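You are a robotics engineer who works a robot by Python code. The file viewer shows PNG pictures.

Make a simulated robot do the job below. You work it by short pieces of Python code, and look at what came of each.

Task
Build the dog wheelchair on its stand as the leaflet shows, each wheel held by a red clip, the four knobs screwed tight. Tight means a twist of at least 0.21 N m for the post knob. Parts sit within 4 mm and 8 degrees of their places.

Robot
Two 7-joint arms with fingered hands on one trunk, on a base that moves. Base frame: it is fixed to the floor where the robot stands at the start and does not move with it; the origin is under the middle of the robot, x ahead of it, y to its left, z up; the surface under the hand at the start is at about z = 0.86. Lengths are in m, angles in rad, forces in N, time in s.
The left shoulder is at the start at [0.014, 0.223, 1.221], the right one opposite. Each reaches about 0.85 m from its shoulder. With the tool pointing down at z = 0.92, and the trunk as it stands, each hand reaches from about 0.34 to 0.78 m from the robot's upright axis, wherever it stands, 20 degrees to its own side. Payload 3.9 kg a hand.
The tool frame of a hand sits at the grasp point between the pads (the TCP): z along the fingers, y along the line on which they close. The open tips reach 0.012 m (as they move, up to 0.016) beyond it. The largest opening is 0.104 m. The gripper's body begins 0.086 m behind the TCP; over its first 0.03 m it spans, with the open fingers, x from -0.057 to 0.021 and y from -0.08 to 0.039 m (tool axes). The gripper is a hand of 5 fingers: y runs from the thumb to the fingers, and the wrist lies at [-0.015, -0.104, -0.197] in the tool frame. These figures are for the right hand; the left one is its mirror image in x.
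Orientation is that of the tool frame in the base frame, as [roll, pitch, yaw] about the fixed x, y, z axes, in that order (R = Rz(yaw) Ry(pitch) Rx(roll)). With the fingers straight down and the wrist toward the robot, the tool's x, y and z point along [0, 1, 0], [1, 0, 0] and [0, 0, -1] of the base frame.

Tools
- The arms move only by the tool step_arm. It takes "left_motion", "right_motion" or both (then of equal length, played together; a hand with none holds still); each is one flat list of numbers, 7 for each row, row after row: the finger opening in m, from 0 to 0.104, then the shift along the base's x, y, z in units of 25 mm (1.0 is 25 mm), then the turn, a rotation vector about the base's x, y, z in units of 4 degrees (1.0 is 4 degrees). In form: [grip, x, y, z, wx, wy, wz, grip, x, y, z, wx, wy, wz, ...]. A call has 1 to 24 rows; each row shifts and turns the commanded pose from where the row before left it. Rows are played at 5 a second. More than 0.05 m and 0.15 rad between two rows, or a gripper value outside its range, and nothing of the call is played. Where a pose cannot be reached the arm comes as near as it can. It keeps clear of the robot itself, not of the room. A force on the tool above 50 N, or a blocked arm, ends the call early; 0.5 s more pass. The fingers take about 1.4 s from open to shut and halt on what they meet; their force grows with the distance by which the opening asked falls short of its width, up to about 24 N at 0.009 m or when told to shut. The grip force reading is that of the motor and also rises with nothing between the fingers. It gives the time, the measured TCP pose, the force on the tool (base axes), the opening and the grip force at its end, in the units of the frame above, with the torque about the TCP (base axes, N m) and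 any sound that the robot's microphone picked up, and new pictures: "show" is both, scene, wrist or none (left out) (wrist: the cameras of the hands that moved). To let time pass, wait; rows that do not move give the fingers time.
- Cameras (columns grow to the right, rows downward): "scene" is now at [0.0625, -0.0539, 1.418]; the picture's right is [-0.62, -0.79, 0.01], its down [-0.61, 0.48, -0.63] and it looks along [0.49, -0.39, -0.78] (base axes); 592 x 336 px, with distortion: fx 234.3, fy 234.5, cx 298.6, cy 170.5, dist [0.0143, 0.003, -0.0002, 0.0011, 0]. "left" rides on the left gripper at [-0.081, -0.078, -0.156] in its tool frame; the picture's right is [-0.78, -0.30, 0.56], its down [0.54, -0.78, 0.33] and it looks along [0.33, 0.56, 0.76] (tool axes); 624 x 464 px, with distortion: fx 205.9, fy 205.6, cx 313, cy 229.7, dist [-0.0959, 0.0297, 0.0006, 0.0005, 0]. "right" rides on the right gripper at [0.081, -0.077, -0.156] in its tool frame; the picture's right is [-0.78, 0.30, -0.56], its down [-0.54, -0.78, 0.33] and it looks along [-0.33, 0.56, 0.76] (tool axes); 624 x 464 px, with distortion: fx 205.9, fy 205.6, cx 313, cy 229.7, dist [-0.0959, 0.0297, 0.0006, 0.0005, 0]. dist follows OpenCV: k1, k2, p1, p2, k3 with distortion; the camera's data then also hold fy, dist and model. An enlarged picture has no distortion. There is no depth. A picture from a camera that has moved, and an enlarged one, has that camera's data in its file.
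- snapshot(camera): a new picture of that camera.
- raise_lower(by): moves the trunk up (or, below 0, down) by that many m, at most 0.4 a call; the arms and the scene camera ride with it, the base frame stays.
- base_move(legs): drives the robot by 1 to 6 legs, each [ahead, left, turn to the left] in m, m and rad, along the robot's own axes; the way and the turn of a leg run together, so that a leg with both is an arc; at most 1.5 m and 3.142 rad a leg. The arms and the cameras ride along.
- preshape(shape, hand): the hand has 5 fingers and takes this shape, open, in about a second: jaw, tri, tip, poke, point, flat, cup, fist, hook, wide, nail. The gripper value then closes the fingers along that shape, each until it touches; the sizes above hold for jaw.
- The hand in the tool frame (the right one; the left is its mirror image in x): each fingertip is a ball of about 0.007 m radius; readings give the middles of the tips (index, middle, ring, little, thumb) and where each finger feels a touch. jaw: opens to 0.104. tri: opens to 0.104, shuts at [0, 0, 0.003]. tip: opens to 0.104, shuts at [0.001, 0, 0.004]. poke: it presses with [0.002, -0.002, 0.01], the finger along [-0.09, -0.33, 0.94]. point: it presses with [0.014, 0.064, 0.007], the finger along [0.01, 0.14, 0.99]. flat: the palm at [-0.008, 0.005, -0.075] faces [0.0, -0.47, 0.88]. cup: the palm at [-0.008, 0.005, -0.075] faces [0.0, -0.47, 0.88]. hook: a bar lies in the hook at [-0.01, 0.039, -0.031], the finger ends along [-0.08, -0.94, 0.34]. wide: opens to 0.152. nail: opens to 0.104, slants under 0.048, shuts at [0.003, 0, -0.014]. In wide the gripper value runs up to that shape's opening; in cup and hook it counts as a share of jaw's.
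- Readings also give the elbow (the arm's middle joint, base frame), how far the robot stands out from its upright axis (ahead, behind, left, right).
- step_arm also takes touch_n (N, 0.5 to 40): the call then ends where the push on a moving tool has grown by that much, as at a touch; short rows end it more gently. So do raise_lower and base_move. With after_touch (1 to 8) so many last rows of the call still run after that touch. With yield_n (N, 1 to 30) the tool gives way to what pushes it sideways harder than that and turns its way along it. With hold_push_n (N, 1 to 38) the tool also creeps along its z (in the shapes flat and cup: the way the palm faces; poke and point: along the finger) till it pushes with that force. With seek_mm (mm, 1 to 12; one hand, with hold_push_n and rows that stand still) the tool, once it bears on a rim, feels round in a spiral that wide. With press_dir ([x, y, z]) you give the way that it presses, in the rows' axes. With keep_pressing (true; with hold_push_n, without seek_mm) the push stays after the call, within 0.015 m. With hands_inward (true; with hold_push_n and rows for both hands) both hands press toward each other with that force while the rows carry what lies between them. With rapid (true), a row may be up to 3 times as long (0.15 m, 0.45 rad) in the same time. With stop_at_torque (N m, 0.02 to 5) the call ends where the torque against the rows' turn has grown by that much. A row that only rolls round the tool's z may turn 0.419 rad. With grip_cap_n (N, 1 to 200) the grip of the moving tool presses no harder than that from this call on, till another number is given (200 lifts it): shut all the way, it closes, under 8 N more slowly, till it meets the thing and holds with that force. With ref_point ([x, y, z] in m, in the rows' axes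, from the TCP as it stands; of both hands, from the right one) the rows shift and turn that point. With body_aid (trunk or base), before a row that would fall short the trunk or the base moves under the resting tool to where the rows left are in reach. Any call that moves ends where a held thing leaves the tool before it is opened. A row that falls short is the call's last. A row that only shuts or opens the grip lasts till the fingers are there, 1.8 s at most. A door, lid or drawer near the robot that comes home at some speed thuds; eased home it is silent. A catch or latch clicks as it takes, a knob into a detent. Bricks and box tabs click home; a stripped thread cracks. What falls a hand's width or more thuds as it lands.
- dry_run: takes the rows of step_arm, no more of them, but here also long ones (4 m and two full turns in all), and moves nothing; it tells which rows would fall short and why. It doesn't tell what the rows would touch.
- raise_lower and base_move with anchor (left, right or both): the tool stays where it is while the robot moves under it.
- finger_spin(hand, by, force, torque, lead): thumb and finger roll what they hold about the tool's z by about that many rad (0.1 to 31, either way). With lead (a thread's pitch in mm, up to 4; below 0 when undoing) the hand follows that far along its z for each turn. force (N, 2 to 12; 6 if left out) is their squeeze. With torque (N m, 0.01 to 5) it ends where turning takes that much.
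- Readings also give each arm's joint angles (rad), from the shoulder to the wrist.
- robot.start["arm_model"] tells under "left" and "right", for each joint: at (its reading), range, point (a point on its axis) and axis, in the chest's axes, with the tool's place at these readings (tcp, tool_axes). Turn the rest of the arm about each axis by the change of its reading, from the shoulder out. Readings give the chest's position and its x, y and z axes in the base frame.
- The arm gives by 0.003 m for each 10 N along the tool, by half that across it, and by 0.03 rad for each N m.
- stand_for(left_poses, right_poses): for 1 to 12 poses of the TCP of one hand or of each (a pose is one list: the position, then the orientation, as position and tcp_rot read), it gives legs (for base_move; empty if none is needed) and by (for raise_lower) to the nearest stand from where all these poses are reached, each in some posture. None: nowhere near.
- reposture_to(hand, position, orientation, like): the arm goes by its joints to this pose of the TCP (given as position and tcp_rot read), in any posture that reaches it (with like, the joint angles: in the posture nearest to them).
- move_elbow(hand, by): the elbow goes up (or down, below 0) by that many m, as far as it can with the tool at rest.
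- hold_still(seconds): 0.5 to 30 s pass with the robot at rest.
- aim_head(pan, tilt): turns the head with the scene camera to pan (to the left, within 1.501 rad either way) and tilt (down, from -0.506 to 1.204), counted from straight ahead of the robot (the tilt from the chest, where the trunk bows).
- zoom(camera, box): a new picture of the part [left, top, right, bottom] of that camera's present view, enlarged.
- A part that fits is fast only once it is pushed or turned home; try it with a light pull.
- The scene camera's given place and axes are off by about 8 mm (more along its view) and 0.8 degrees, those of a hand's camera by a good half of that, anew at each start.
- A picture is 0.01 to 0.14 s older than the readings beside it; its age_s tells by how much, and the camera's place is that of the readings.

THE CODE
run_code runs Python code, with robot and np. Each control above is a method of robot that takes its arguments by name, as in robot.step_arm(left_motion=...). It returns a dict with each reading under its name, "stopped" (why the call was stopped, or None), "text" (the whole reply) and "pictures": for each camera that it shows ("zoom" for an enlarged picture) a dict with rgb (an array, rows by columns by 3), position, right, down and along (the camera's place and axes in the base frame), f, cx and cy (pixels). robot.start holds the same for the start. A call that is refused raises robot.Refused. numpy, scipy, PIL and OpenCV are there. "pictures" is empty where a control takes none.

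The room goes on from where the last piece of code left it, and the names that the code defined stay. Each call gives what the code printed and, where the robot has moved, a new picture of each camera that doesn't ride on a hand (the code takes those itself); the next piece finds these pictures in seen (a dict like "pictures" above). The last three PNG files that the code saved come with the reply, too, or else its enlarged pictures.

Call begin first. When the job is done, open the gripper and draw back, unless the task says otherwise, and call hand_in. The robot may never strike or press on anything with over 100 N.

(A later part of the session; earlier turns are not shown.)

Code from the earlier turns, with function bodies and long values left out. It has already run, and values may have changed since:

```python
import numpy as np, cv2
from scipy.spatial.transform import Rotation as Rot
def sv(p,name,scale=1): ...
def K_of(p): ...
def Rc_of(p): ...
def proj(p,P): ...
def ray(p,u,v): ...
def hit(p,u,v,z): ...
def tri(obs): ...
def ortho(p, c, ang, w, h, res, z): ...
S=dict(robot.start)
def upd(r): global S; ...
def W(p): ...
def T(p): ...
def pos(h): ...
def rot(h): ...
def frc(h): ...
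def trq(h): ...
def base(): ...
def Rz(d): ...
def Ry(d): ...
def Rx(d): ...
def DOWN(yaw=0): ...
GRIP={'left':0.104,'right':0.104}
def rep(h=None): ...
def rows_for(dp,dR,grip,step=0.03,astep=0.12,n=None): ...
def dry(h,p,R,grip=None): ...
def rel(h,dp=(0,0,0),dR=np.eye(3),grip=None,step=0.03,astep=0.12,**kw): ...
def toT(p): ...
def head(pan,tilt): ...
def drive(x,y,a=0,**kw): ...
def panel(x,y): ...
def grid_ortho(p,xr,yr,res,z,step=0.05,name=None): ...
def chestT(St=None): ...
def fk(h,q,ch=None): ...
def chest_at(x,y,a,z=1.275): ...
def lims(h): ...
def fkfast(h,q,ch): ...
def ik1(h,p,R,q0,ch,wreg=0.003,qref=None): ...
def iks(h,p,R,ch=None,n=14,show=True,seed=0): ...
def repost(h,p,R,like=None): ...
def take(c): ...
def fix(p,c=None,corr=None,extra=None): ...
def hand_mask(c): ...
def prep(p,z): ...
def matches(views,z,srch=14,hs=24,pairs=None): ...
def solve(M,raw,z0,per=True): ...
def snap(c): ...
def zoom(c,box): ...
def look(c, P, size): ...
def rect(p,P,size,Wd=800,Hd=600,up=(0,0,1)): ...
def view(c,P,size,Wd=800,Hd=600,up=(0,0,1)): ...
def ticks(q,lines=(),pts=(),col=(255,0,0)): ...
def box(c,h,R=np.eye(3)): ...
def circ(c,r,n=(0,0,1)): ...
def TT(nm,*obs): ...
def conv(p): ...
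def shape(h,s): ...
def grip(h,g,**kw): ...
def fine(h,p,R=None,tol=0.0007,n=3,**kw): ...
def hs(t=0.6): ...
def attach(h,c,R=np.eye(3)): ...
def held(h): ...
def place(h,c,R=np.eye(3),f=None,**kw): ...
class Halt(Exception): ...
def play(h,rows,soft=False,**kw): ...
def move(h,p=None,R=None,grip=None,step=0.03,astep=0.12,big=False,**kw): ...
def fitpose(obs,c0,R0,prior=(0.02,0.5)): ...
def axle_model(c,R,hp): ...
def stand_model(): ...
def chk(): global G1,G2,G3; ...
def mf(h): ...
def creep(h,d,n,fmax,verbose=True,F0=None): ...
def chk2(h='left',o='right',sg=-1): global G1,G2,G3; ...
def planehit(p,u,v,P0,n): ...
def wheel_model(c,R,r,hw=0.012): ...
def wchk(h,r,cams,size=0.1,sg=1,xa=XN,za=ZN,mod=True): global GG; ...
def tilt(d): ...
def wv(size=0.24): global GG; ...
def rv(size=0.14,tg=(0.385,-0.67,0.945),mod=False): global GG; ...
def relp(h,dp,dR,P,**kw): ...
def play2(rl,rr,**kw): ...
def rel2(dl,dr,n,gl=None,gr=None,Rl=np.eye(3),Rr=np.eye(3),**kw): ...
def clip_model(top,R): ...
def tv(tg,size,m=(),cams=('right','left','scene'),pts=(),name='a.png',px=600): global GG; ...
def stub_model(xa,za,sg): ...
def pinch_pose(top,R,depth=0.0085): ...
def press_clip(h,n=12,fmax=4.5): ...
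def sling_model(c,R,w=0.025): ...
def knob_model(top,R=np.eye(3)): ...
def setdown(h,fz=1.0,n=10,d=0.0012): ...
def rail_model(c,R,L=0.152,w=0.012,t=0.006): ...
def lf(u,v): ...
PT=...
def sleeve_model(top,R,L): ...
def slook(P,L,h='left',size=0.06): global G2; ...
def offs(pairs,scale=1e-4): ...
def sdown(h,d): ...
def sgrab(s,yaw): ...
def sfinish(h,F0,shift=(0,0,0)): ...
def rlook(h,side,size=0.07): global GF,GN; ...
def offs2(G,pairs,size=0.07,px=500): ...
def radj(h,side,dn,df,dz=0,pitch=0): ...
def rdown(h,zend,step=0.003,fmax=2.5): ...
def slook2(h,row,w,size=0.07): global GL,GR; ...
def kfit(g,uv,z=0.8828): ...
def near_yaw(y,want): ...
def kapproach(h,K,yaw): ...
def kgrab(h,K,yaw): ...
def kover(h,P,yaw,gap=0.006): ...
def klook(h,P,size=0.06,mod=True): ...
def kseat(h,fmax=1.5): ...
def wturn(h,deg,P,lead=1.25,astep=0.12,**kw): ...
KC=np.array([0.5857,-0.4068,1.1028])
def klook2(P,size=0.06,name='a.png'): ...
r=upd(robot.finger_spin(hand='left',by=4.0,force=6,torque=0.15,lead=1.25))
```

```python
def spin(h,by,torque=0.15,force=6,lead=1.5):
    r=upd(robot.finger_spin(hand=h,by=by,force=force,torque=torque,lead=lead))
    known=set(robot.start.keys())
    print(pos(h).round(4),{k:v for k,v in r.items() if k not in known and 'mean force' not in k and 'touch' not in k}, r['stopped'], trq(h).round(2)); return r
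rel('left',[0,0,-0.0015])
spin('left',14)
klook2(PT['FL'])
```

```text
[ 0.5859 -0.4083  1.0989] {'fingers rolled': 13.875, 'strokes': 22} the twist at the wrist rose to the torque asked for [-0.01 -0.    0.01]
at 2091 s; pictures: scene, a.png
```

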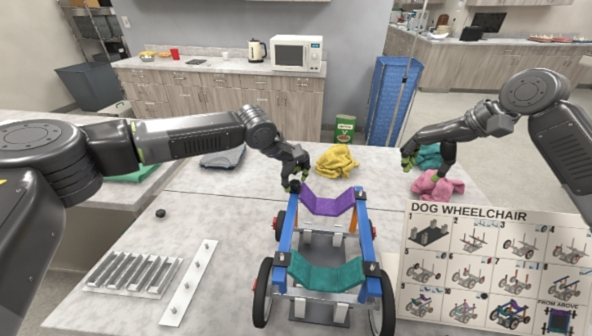

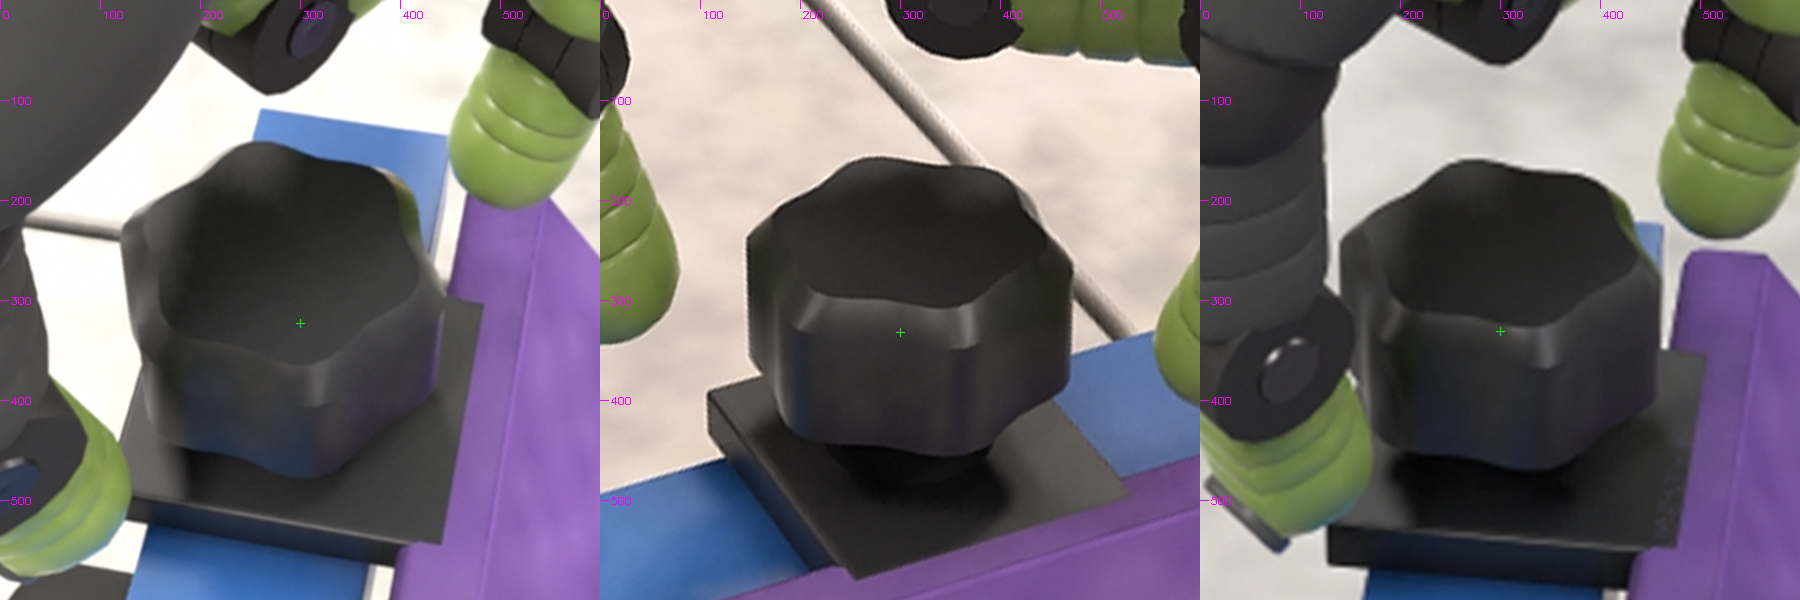

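```python
rel('left',[0,0,-0.001])
r=spin('left',3,torque=0.28,force=10)
print(r['text'][-500:])
klook2(PT['FL'])
```

```text
[ 0.5865 -0.4091  1.1005] {'fingers rolled': 3.002, 'strokes': 8} None [-0.01  0.01  0.01]
], [-0.0424, 0.0301, -0.0113], [-0.0004, -0.0301, 0.0033]]
right_joint angles: [1.3, 0.684, -0.71, 1.389, 1.447, -1.585, -0.386]
right_elbow: [-0.0735, -0.9347, 1.2235]
trunk travel left (down, up): [-0.394, -0.003]
robot x, y, heading: [-0.1711, -0.4435, -0.369]
stands out: [0.64, 0.298, 0.438, 0.499]
chest position: [-0.1962, -0.4355, 1.2765]
chest axes: [[0.9323, -0.3616, -0.0025], [0.3616, 0.9323, 0.0006], [0.0021, -0.0015, 1.0]]
head pan, tilt: [0.101, 0.62]
fingers rolled: 3.002
strokes: 8
at 2111 s; pictures: scene, a.png
```

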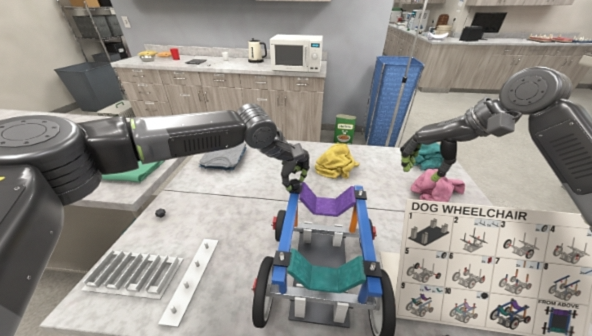

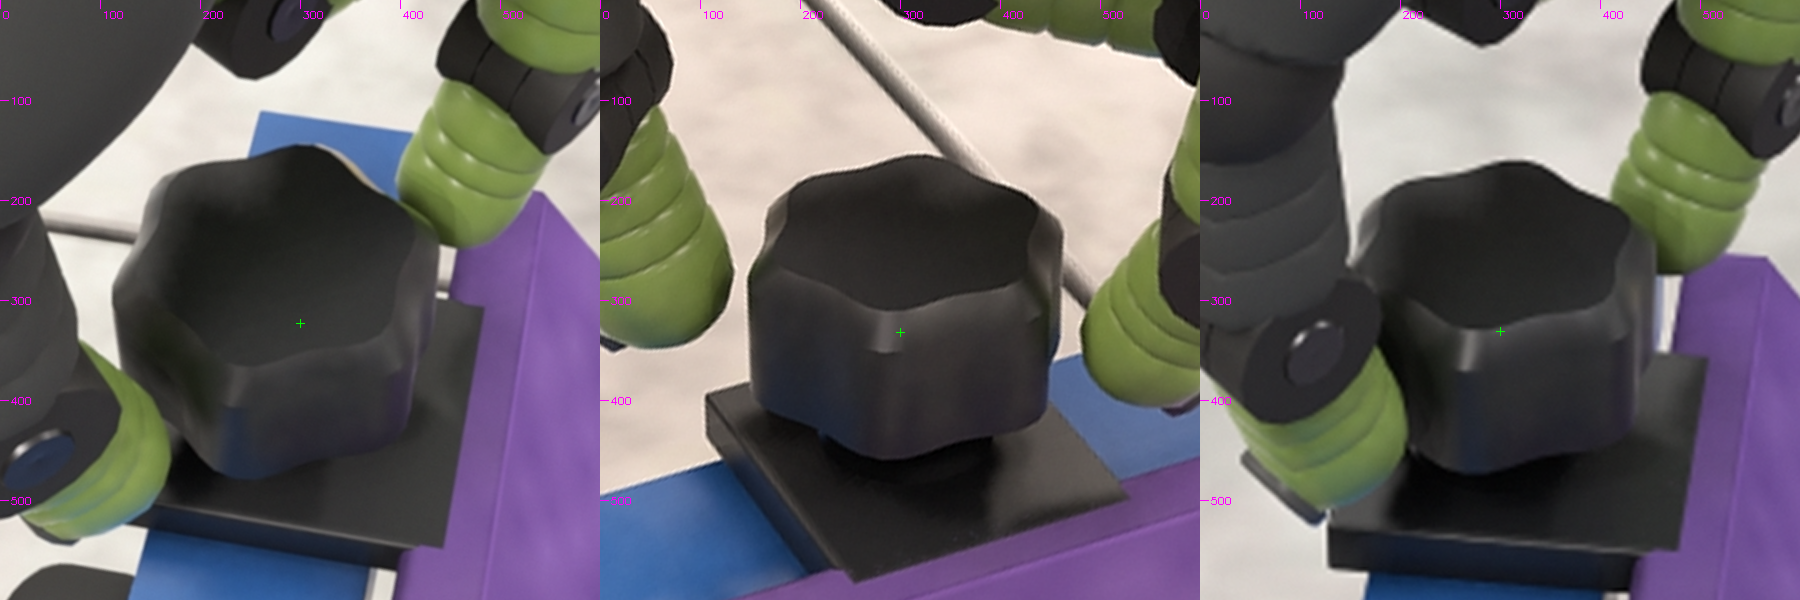

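```python
import inspect
grip('left',0.046); rel('left',[0,0,0.04],step=0.02); shape('left','tri'); grip('left',0.046); hs(0.6); rep('left')
P=PT['FL']
tv(P+[0,0,0.011],0.07,cams=('left','right','scene'),pts=[P+[0,0,0.011]])
print(S['left_joint angles'])
```

```text
left p [ 0.5859 -0.4075  1.1396] y [ 0.803 -0.595 -0.002] z [-0.002 -0.001 -1.   ] F [0.8 0.7 0. ] M [ 0.05 -0.   -0.03] gap 0.0458 gf 0.2 el [ 0.3  -0.11  1.34]
{'left_mean force': [-0.04, 0.27, -0.07], 'right_mean force': [0.49, 0.21, -0.42]}
[1.796, 0.503, -1.737, 1.401, 1.592, -0.927, 0.305]
at 2116 s; pictures: scene, a.png
```

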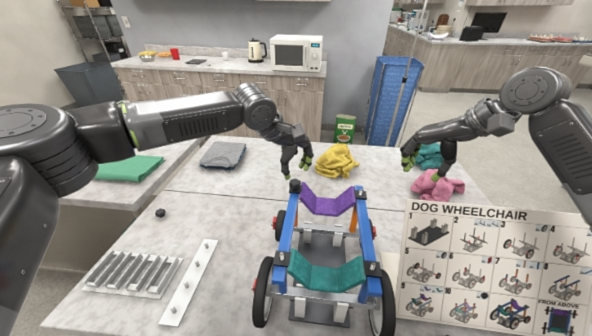

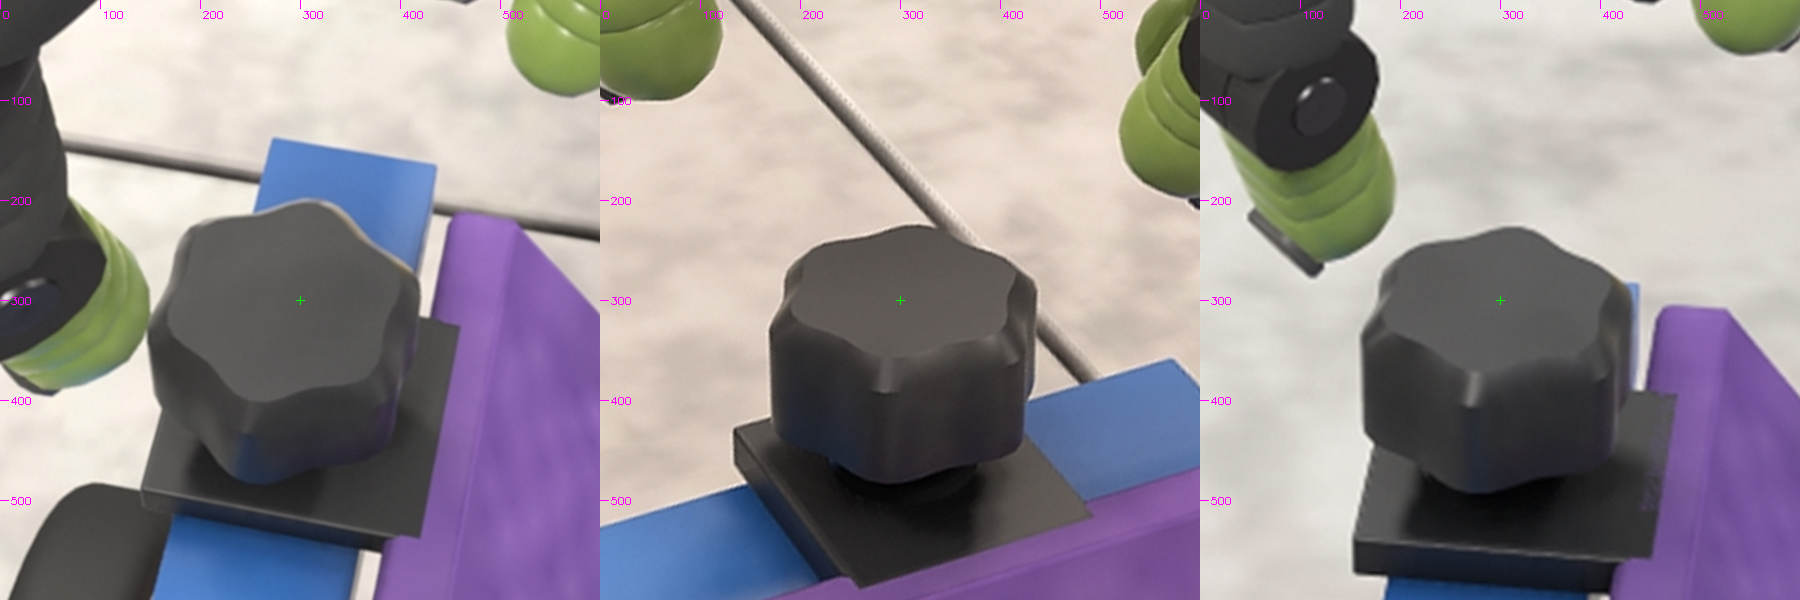

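```python
c,y=kfit(GG[0],[(312,212),(402,290),(370,382),(250,400),(168,322),(195,228)],z=1.102)
c2,y2=kfit(GG[2],[(312,229),(412,282),(390,350),(272,372),(182,315),(200,250)],z=1.102)
print(y,y2)
```

```text
centre [ 0.5851 -0.4058  1.102 ] flat yaw 24.2 r [0.0133 0.0141 0.0143 0.0131 0.0135 0.0149]
centre [ 0.5861 -0.407   1.102 ] flat yaw 24.6 r [0.0135 0.0141 0.0145 0.0137 0.0134 0.0145]
24.190952877221704 24.58810958702754
at 2116 s; pictures: none, as the robot has not moved
```

```python
def mtq(h,n=6):
    M=[];F=[]
    for i in range(n):
        hs(0.5); M.append(trq(h)); F.append(mf(h))
    M=np.array(M); return M.mean(0),M.std(0),np.mean(F,0)
h='left'
fine(h,np.array([0.5860,-0.4075,1.0965]),DOWN(-35.6),step=0.012)
print(mtq(h,8))
grip(h,0.015,grip_cap_n=8); hs(0.5); rep(h)
grip(h,0.012,grip_cap_n=18); hs(0.5); rep(h); print(S.get('left_touch'))
print(mtq(h,6))
klook2(P)
```

```text
(array([ 0.00180812, -0.00466162, -0.015     ]), array([0.00983877, 0.02128846, 0.02738613]), array([-0.07180306, -0.02919131,  0.13625   ]))
left p [ 0.5873 -0.4066  1.0952] y [ 0.816 -0.578 -0.001] z [ 0.001  0.002 -1.   ] F [-2.8  1.5  0.7] M [-0.02 -0.04  0.01] gap 0.027 gf 8.4 el [ 0.3  -0.11  1.32]
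{'left_mean force': [-1.72, 2.07, -0.04], 'left_touch': [[-0.0072, 0.0139, 0.004], [0.0067, 0.0141, 0.0025], None, None, [-0.0002, -0.0166, 0.0027]], 'right_mean force': [-0.19, -0.14, 0.18]}
left p [ 0.5873 -0.407   1.0953] y [ 0.816 -0.578 -0.001] z [ 0.001  0.002 -1.   ] F [-2.2  0.9  0.6] M [-0.    0.01 -0.02] gap 0.0237 gf 17.6 el [ 0.3  -0.11  1.32]
{'left_mean force': [-1.91, 2.06, -0.18], 'left_touch': [[-0.0066, 0.0142, 0.0041], [0.0079, 0.0138, 0.0036], None, None, [0.0003, -0.0159, 0.0033]], 'right_mean force': [-0.14, 0.03, -0.06]}
[[-0.0066, 0.0142, 0.0041], [0.0079, 0.0138, 0.0036], None, None, [0.0003, -0.0159, 0.0033]]
(array([0.01122557, 0.00792941, 0.005     ]), array([0.02367521, 0.01227174, 0.0243242 ]), array([-2.18024626,  1.02600554,  0.01333333]))
at 2129 s; pictures: scene, a.png
```

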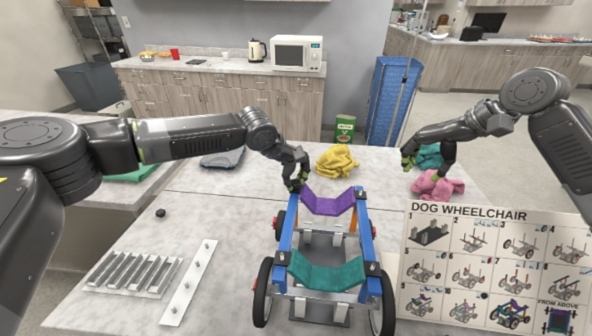

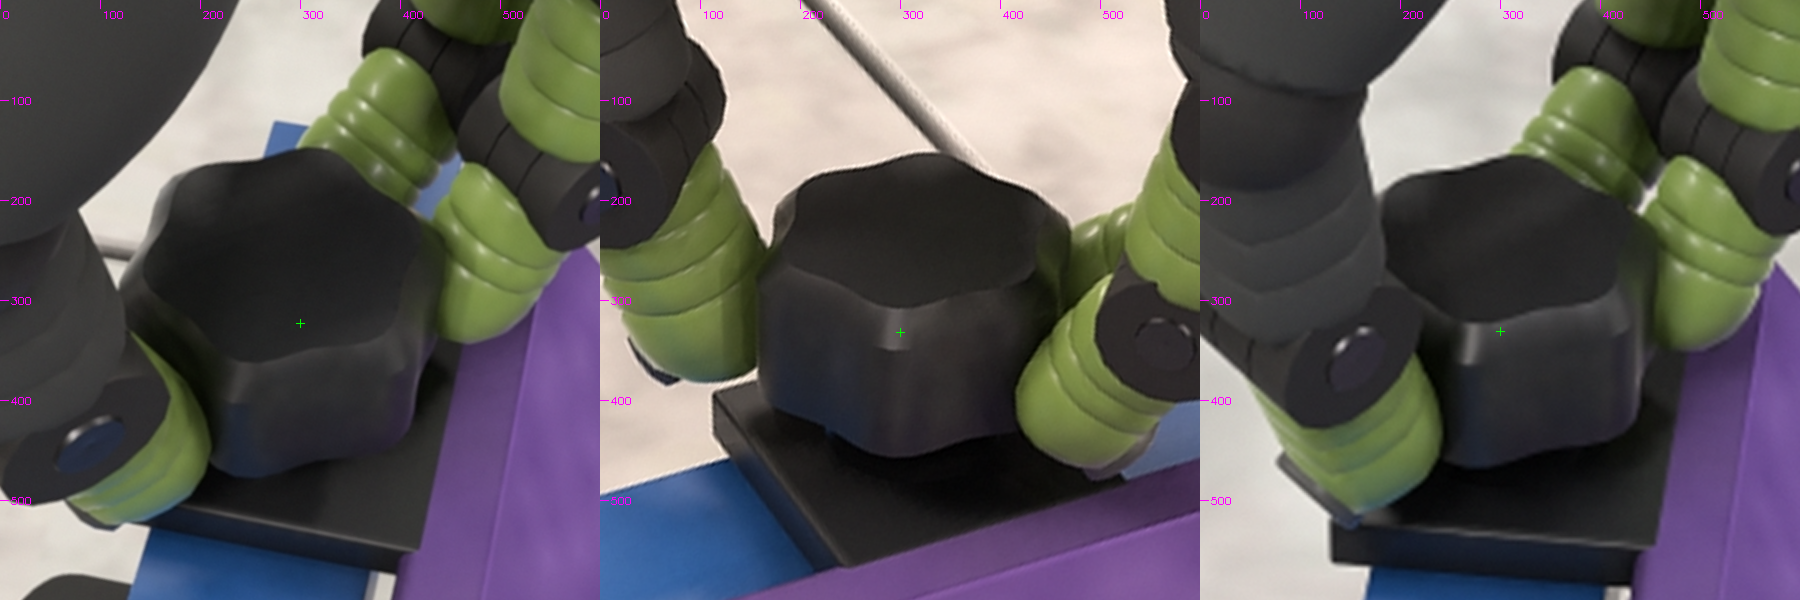

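```python
def tighten(h,target=0.28,dstep=3,nmax=12,M0=0.0):
    out=[]
    for i in range(nmax):
        F=mf(h) if h+'_mean force' in S else frc(h)
        dp=np.clip(np.r_[F[:2]*0.0002,0],-0.0006,0.0006); dp[2]=-1.5e-3*dstep/360
        r=play(h,rows_for(dp,Rz(-dstep),GRIP[h],n=1)+[[GRIP[h],0,0,0,0,0,0]]*3)
        heard=r.get('heard','')
        M,sd,F=mtq(h,4); R=rot(h)
        print('yaw',round(np.degrees(np.arctan2(R[1,1],R[0,1])),1),'Mz',round(M[2]-M0,3),'sd',sd[2].round(3),'F',F.round(1),'gap',S[h+'_finger_gap'],heard,r['stopped'])
        out.append(M[2]-M0)
        if abs(M[2]-M0)>target or heard: break
    return out
tighten('left',0.27,3,8)
klook2(P)
```

```text
yaw -38.5 Mz 0.055 sd 0.025 F [-1.5  2.6  0.2] gap 0.0239  None
yaw -41.5 Mz 0.085 sd 0.011 F [ 0.6  2.  -0.1] gap 0.0238  None
yaw -44.2 Mz 0.122 sd 0.016 F [-0.2  1.3  0.2] gap 0.0241  None
yaw -47.1 Mz 0.18 sd 0.03 F [ 1.4  1.5 -0.1] gap 0.0239  None
yaw -50.1 Mz 0.2 sd 0.019 F [0.3 1.4 0. ] gap 0.0239  None
yaw -53.4 Mz 0.15 sd 0.019 F [ 0.6  0.3 -0.3] gap 0.024  None
yaw -56.1 Mz 0.182 sd 0.016 F [ 1.6  1.3 -0. ] gap 0.0235  None
yaw -59.5 Mz 0.205 sd 0.015 F [-0.4  1.6 -0.2] gap 0.0234  None
at 2152 s; pictures: scene, a.png
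```

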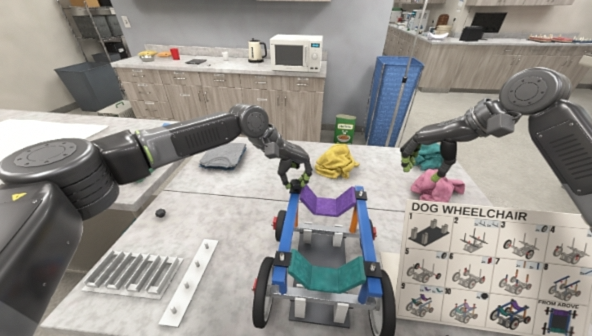

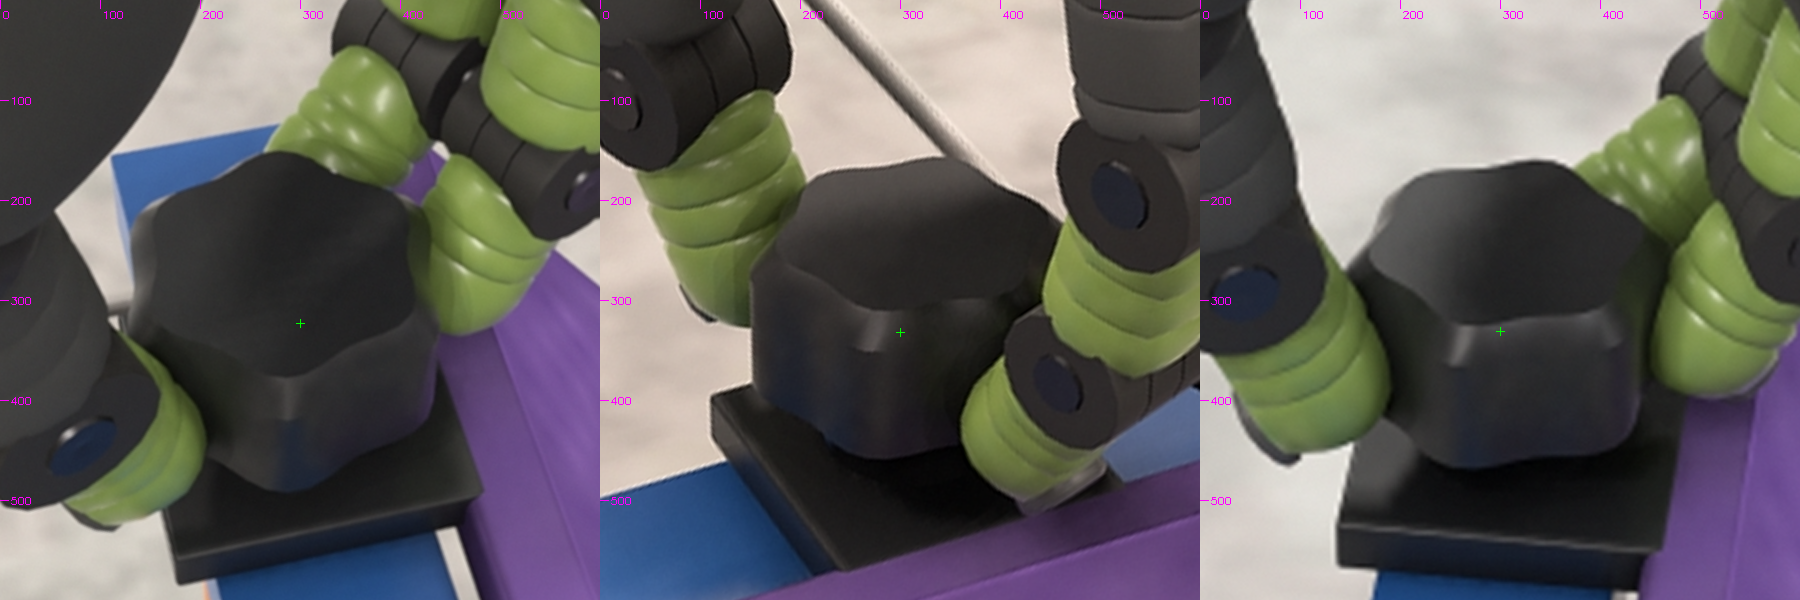

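```python
grip('left',0.010,grip_cap_n=24); hs(0.5); print(S['left_joint angles'],S['left_grasp_force'])
tighten('left',0.27,4,6)
print(S['left_joint angles']); rep('left')
klook2(P)
```

```text
[1.616, 0.494, -1.599, 1.243, 1.829, -0.956, -0.358] 24.0
yaw -63.4 Mz 0.225 sd 0.015 F [-1.4 -0.3 -0.1] gap 0.0221  None
yaw -67.1 Mz 0.235 sd 0.032 F [ 1.  -0.7 -0.1] gap 0.0221  None
yaw -71.3 Mz 0.22 sd 0.019 F [ 2.  -0.7 -0.3] gap 0.0228  None
yaw -75.3 Mz 0.275 sd 0.018 F [ 0.5 -0.7 -0.1] gap 0.0221  None
[1.574, 0.431, -1.524, 1.07, 1.984, -1.119, -0.764]
left p [ 0.5874 -0.405   1.097 ] y [ 0.254 -0.967  0.004] z [-0.003 -0.004 -1.   ] F [ 0.6 -0.3 -0.8] M [-0.05 -0.02  0.28] gap 0.0221 gf 24.0 el [ 0.32 -0.14  1.28]
{'left_mean force': [0.31, -0.91, 0.22], 'left_touch': [[-0.008, 0.0149, 0.0042], [0.007, 0.0139, 0.0025], None, None, [-0.0002, -0.0146, 0.0031]], 'right_mean force': [0.01, 0.49, 0.62]}
at 2165 s; pictures: scene, a.png
```

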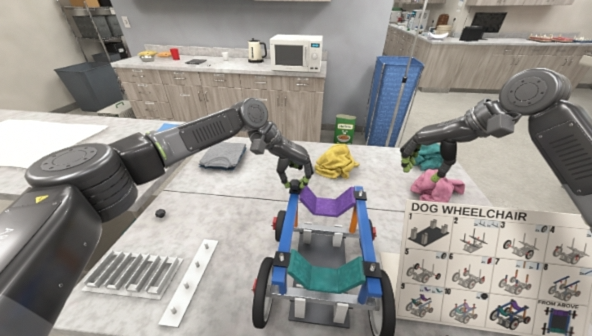

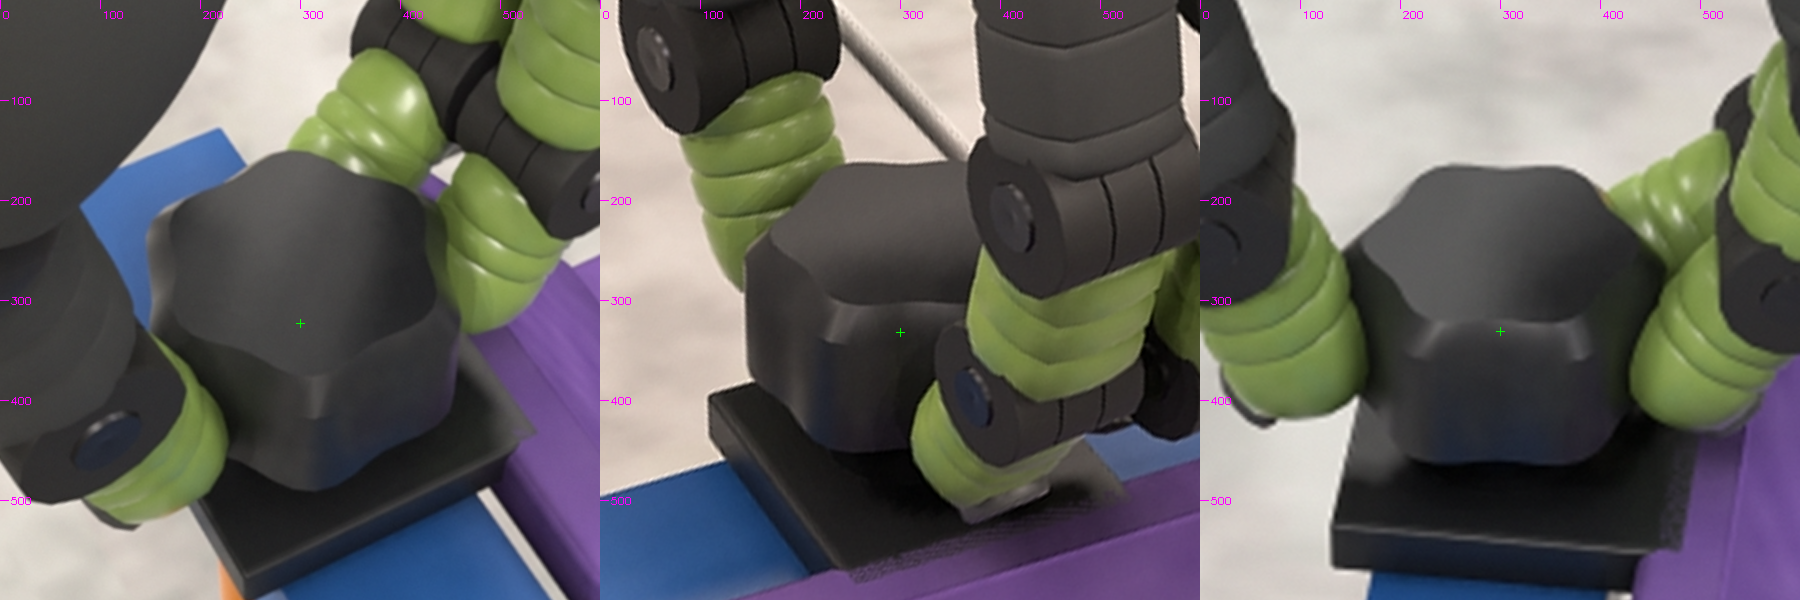

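```python
print(mtq('left',8))
tighten('left',0.29,4,1)
print(mtq('left',8))
klook2(P)
```

```text
(array([-0.01360348, -0.01332086,  0.26      ]), array([0.02514296, 0.01597909, 0.01870829]), array([-0.32005723, -0.59205885, -0.05375   ]))
yaw -79.1 Mz 0.268 sd 0.015 F [ 0.7  1.2 -0.1] gap 0.022  None
(array([0.00706308, 0.00944327, 0.26375   ]), array([0.01884646, 0.02435669, 0.02287876]), array([-0.37850034,  0.36400977,  0.00375   ]))
at 2177 s; pictures: scene, a.png
```

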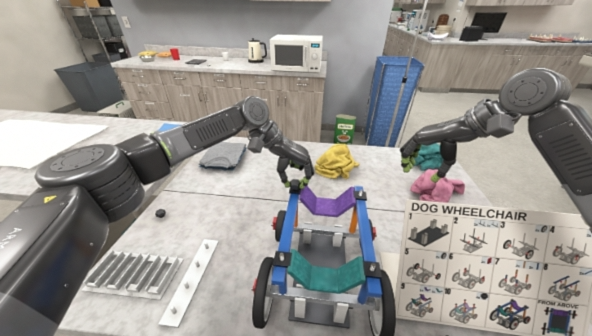

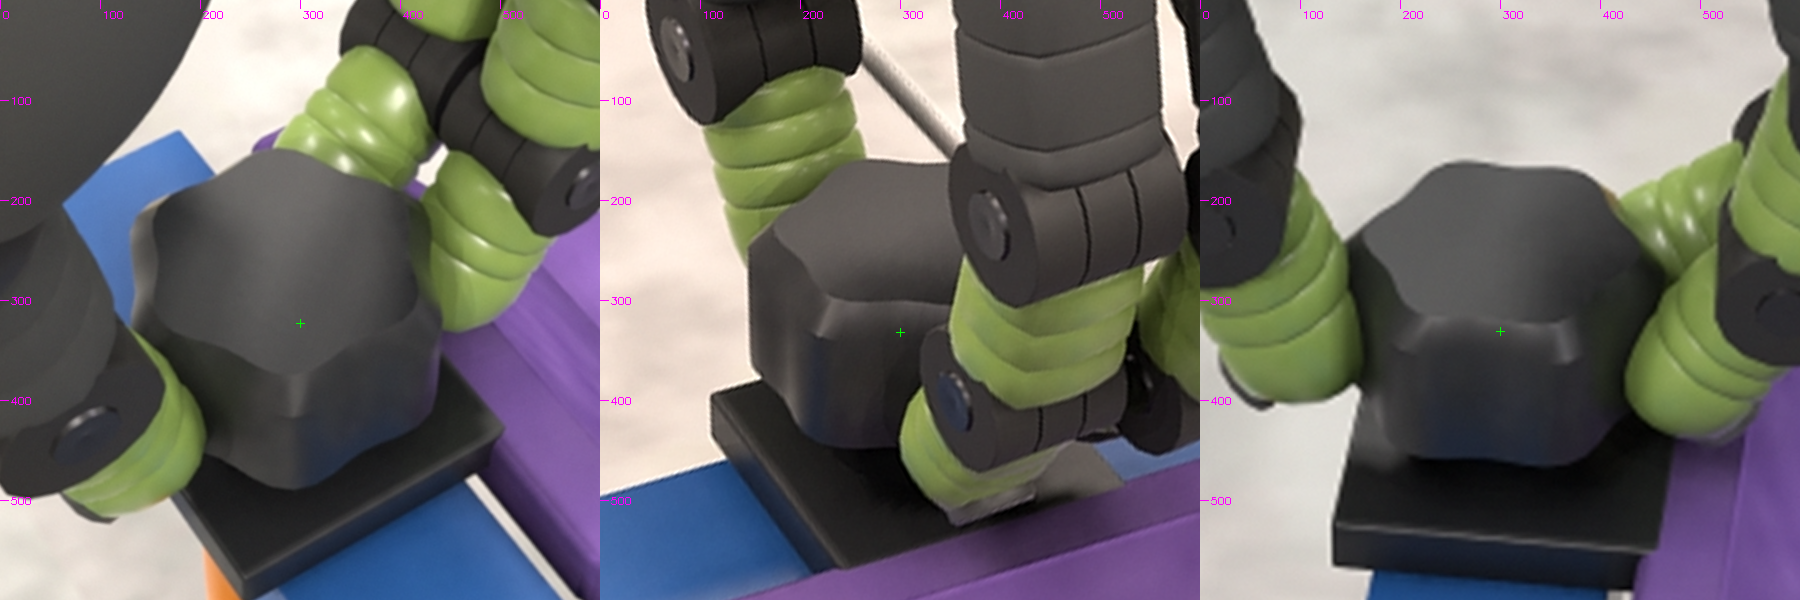

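```python
tighten('left',0.29,4,1)
print(mtq('left',8), S['left_joint angles'])
grip('left',0.046); hs(0.5); print(mtq('left',6))
rel('left',[0,0,0.07],step=0.02); hs(0.5); rep('left')
klook2(P,0.1)
```

```text
yaw -83.1 Mz 0.298 sd 0.03 F [ 0.6 -0.7  0.2] gap 0.0228  None
(array([0.00532562, 0.02083597, 0.28      ]), array([0.02252882, 0.02509885, 0.02397916]), array([ 0.60581727, -0.42466103,  0.035     ])) [1.559, 0.382, -1.484, 0.969, 2.025, -1.223, -0.941]
(array([ 0.00431316, -0.00190233,  0.        ]), array([0.02887873, 0.01051017, 0.02581989]), array([ 0.01159331,  0.13141975, -0.245     ]))
left p [ 0.5872 -0.4061  1.1653] y [ 0.112 -0.994  0.001] z [-0.003 -0.001 -1.   ] F [ 0.5 -0.  -0.7] M [0.01 0.06 0.  ] gap 0.0462 gf 0.1 el [ 0.32 -0.16  1.32]
{'left_mean force': [-0.19, -0.07, -0.16], 'right_mean force': [0.17, -0.1, -0.35]}
at 2191 s; pictures: scene, a.png
```

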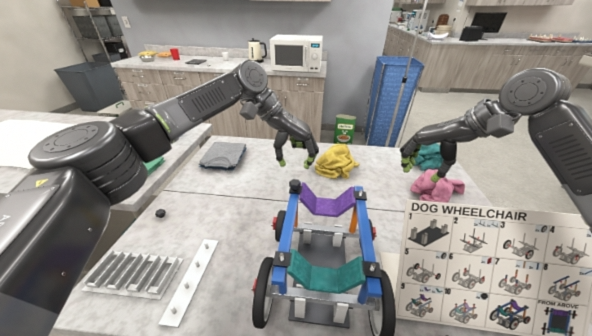

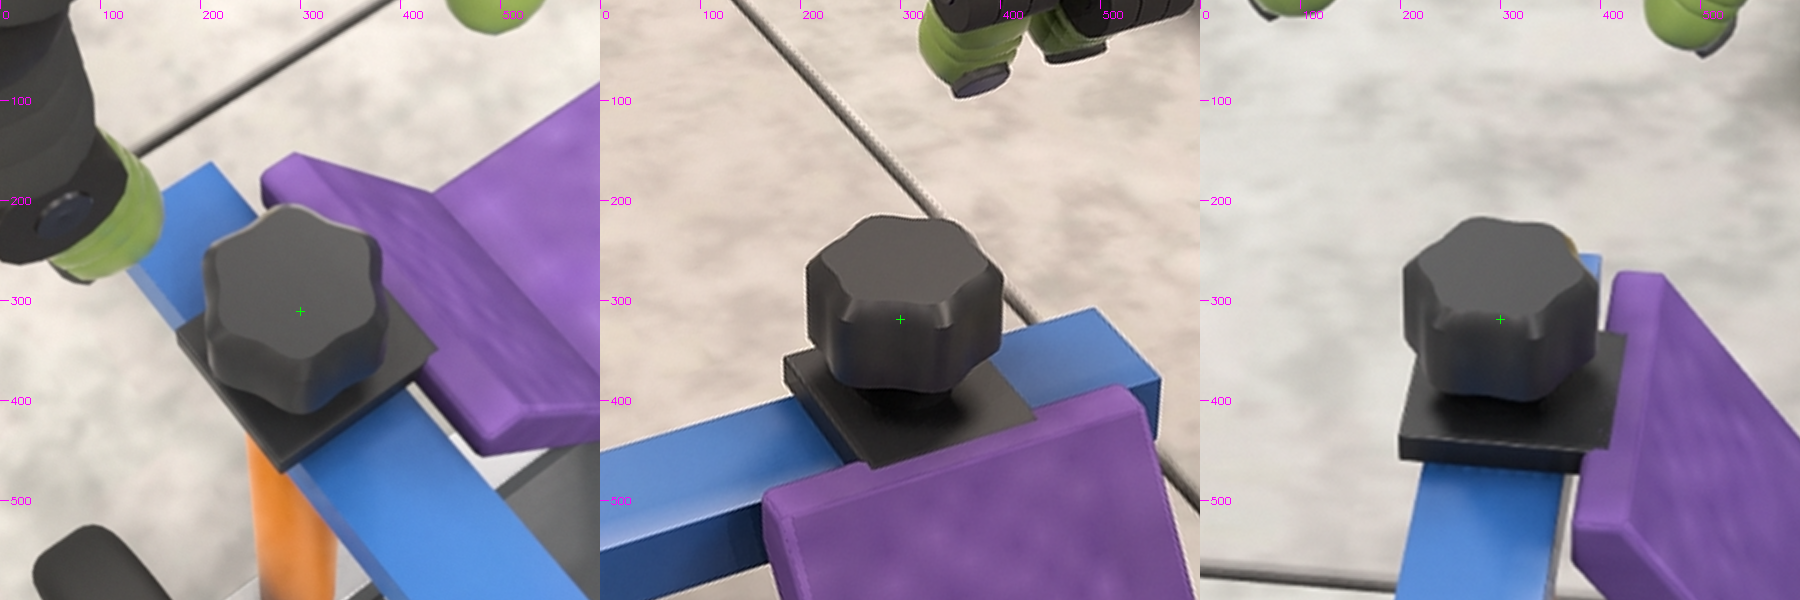

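```python
move('left',[0.55,-0.33,1.19],DOWN(-40),step=0.025,astep=0.08)
drive(0.0,-0.25)
head(0.5,0.75); hs(0.5); rep()
K=np.array([0.6274,0.0852,0.8828])
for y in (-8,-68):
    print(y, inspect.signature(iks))
tv(K,0.08,knob_model(K,Rz(-8)),cams=('left','scene'),pts=[K])
```

```text
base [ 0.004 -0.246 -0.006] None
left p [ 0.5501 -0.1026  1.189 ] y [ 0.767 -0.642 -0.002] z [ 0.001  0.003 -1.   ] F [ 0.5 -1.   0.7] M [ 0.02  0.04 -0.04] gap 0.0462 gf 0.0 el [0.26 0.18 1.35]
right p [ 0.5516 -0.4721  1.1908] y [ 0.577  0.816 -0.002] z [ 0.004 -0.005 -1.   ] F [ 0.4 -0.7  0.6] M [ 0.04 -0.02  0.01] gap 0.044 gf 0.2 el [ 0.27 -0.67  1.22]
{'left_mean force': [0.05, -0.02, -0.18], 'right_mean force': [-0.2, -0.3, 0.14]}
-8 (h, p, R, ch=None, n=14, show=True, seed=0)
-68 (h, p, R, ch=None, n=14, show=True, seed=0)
at 2199 s; pictures: scene, a.png
```

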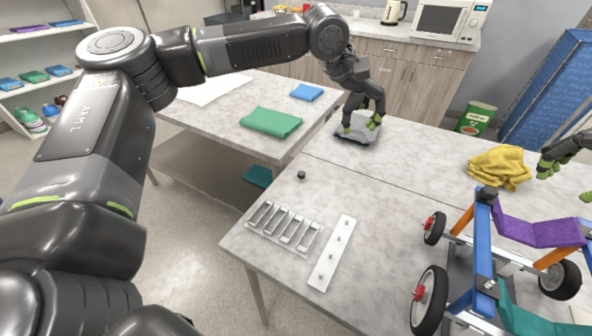

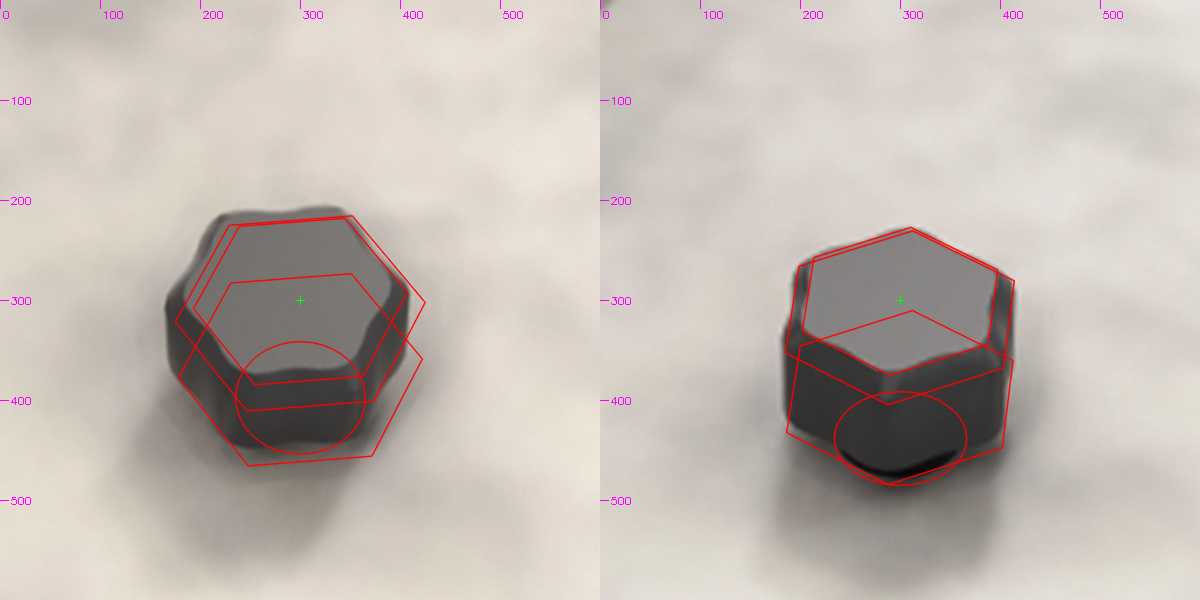

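```python
drive(0.04,-0.246)
iks('left',K+[0,0,-0.0045],DOWN(-8))
move('left',K+[0,0,0.22],DOWN(-8),step=0.03,astep=0.08); hs(0.5); rep('left')
tv(K,0.08,knob_model(K,Rz(-8)),cams=('left','scene'),pts=[K])
```

```text
base [ 0.038 -0.246 -0.001] None
m 1.24 [ 0.98  0.84 -1.23  1.27  1.   -0.73  0.38] el [0.25 0.21 1.15] wr [0.53 0.11 1.08]
m 1.13 [ 0.76  0.75 -0.82  1.27  0.87 -0.88  0.23] el [0.23 0.19 1.1 ] wr [0.53 0.11 1.08]
m 1.09 [ 0.72  0.72 -0.73  1.27  0.83 -0.92  0.19] el [0.23 0.18 1.09] wr [0.53 0.11 1.08]
m 0.86 [ 0.56  0.46 -0.21  1.27  0.57 -1.12 -0.1 ] el [0.23 0.12 1.03] wr [0.53 0.11 1.08]
m 0.69 [ 0.55  0.29  0.04  1.27  0.4  -1.21 -0.28] el [0.23 0.07 1.02] wr [0.53 0.11 1.08]
m 0.62 [ 1.4   0.84 -1.95  1.27  1.18 -0.46  0.63] el [0.28 0.21 1.23] wr [0.53 0.11 1.08]
m 0.43 [ 1.31  0.86 -1.79  1.27 -2.    0.52 -2.57] el [0.27 0.21 1.21] wr [0.53 0.11 1.08]
m 0.37 [ 0.64 -0.03  0.51  1.27  0.05 -1.29 -0.64] el [ 0.26 -0.02  1.02] wr [0.53 0.11 1.08]
left p [0.6239 0.0857 1.1029] y [ 0.99  -0.139  0.001] z [ 0.001  0.002 -1.   ] F [-0.   0.3  0.4] M [-0.01  0.01 -0.03] gap 0.0462 gf 0.1 el [0.24 0.24 1.31]
{'left_mean force': [-0.05, -0.15, 0.04], 'right_mean force': [0.12, 0.04, 0.2]}
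at 2203 s; pictures: scene, a.png
```

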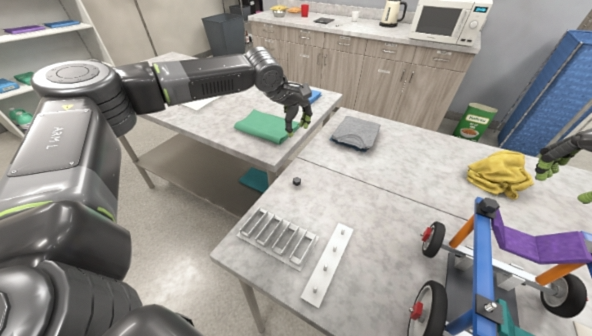

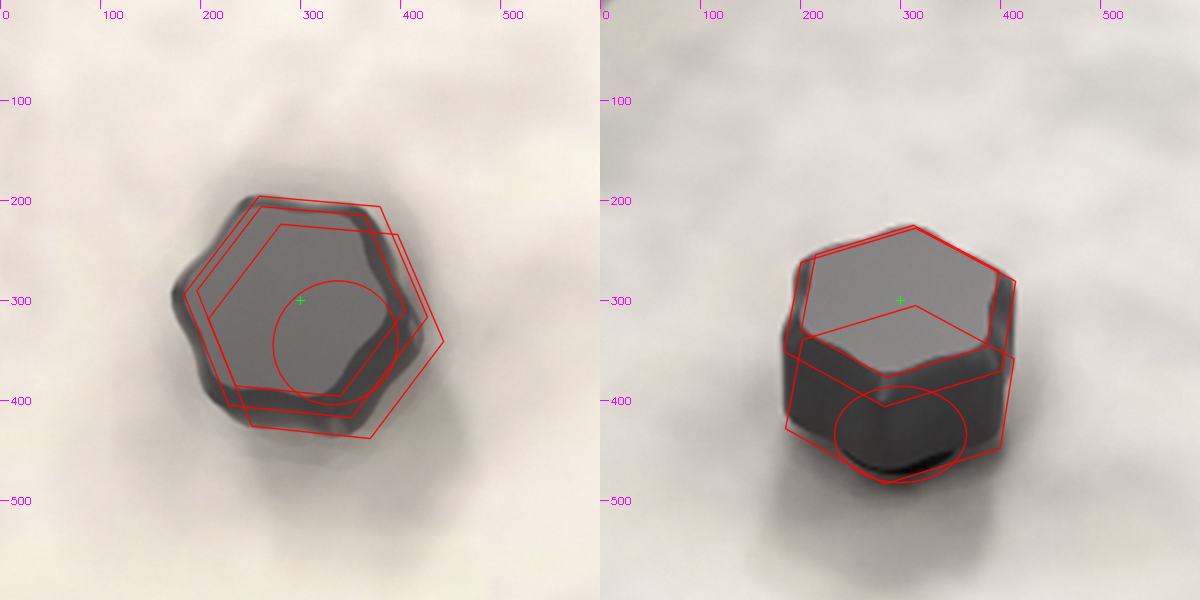

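```python
c,y=kfit(GG[0],[(250,204),(352,211),(388,306),(325,394),(220,385),(183,289)])
K=(K+c)/2; yk=near_yaw(y,-8)
kapproach('left',K,yk)
```

```text
centre [0.6278 0.0871 0.8828] flat yaw -8.1 r [0.0141 0.0146 0.0139 0.0143 0.0146 0.0142]
left p [0.6271 0.0858 0.8924] y [ 0.99  -0.139 -0.004] z [-0.004 -0.004 -1.   ] F [ 0.3 -0.3 -0.5] M [-0.01 -0.04 -0.05] gap 0.0462 gf 0.1 el [0.27 0.21 1.23]
{'left_mean force': [-0.21, -0.07, 0.32], 'right_mean force': [-0.02, 0.14, -0.35]}
[1.395, 0.857, -1.908, 1.279, 1.216, -0.49, 0.578]
at 2208 s; pictures: scene, a.png
```

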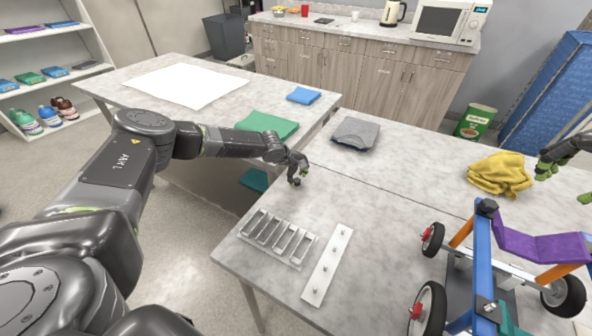

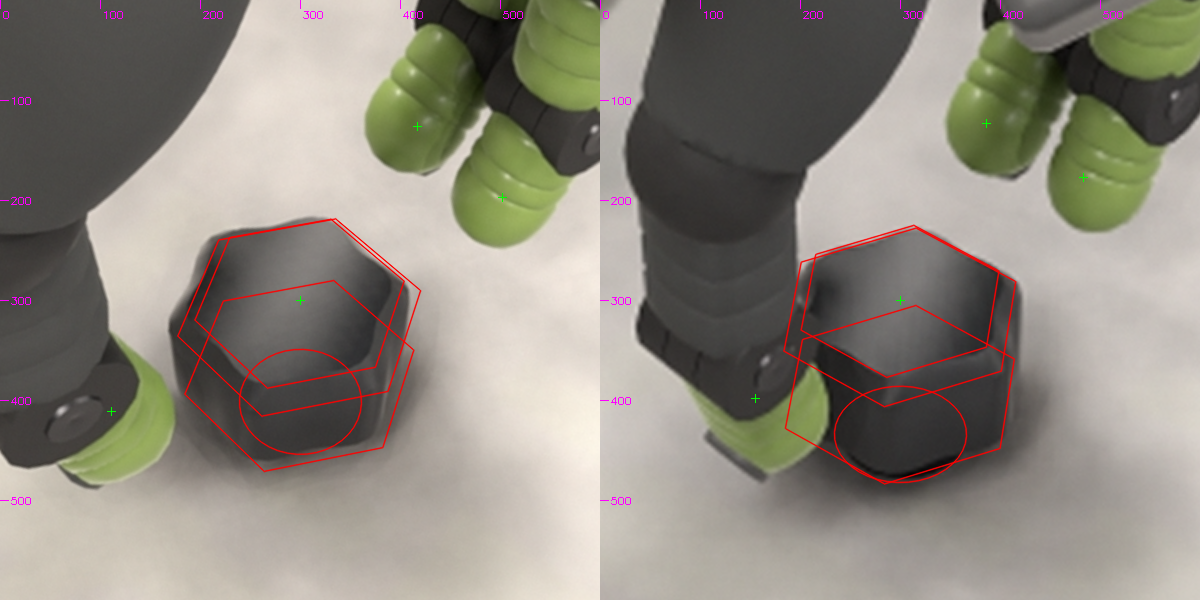

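```python
K=K+[0.0002,0.0011,0]
kgrab('left',K,yk)
c,R=held('left'); tv(c,0.08,knob_model(c,R),cams=('left','scene'),pts=[c])
```

```text
[0.6273 0.0879 0.8774] 0.0255 5.5 [[-0.007, 0.0154, 0.0045], [0.0063, 0.0142, 0.004], None, None, [-0.0008, -0.0159, 0.0028]]
0.025 5.3 [[-0.0084, 0.0141, 0.0044], [0.0073, 0.0139, 0.0042], None, None, [-0.0016, -0.0153, 0.004]]
at 2214 s; pictures: scene, a.png
```

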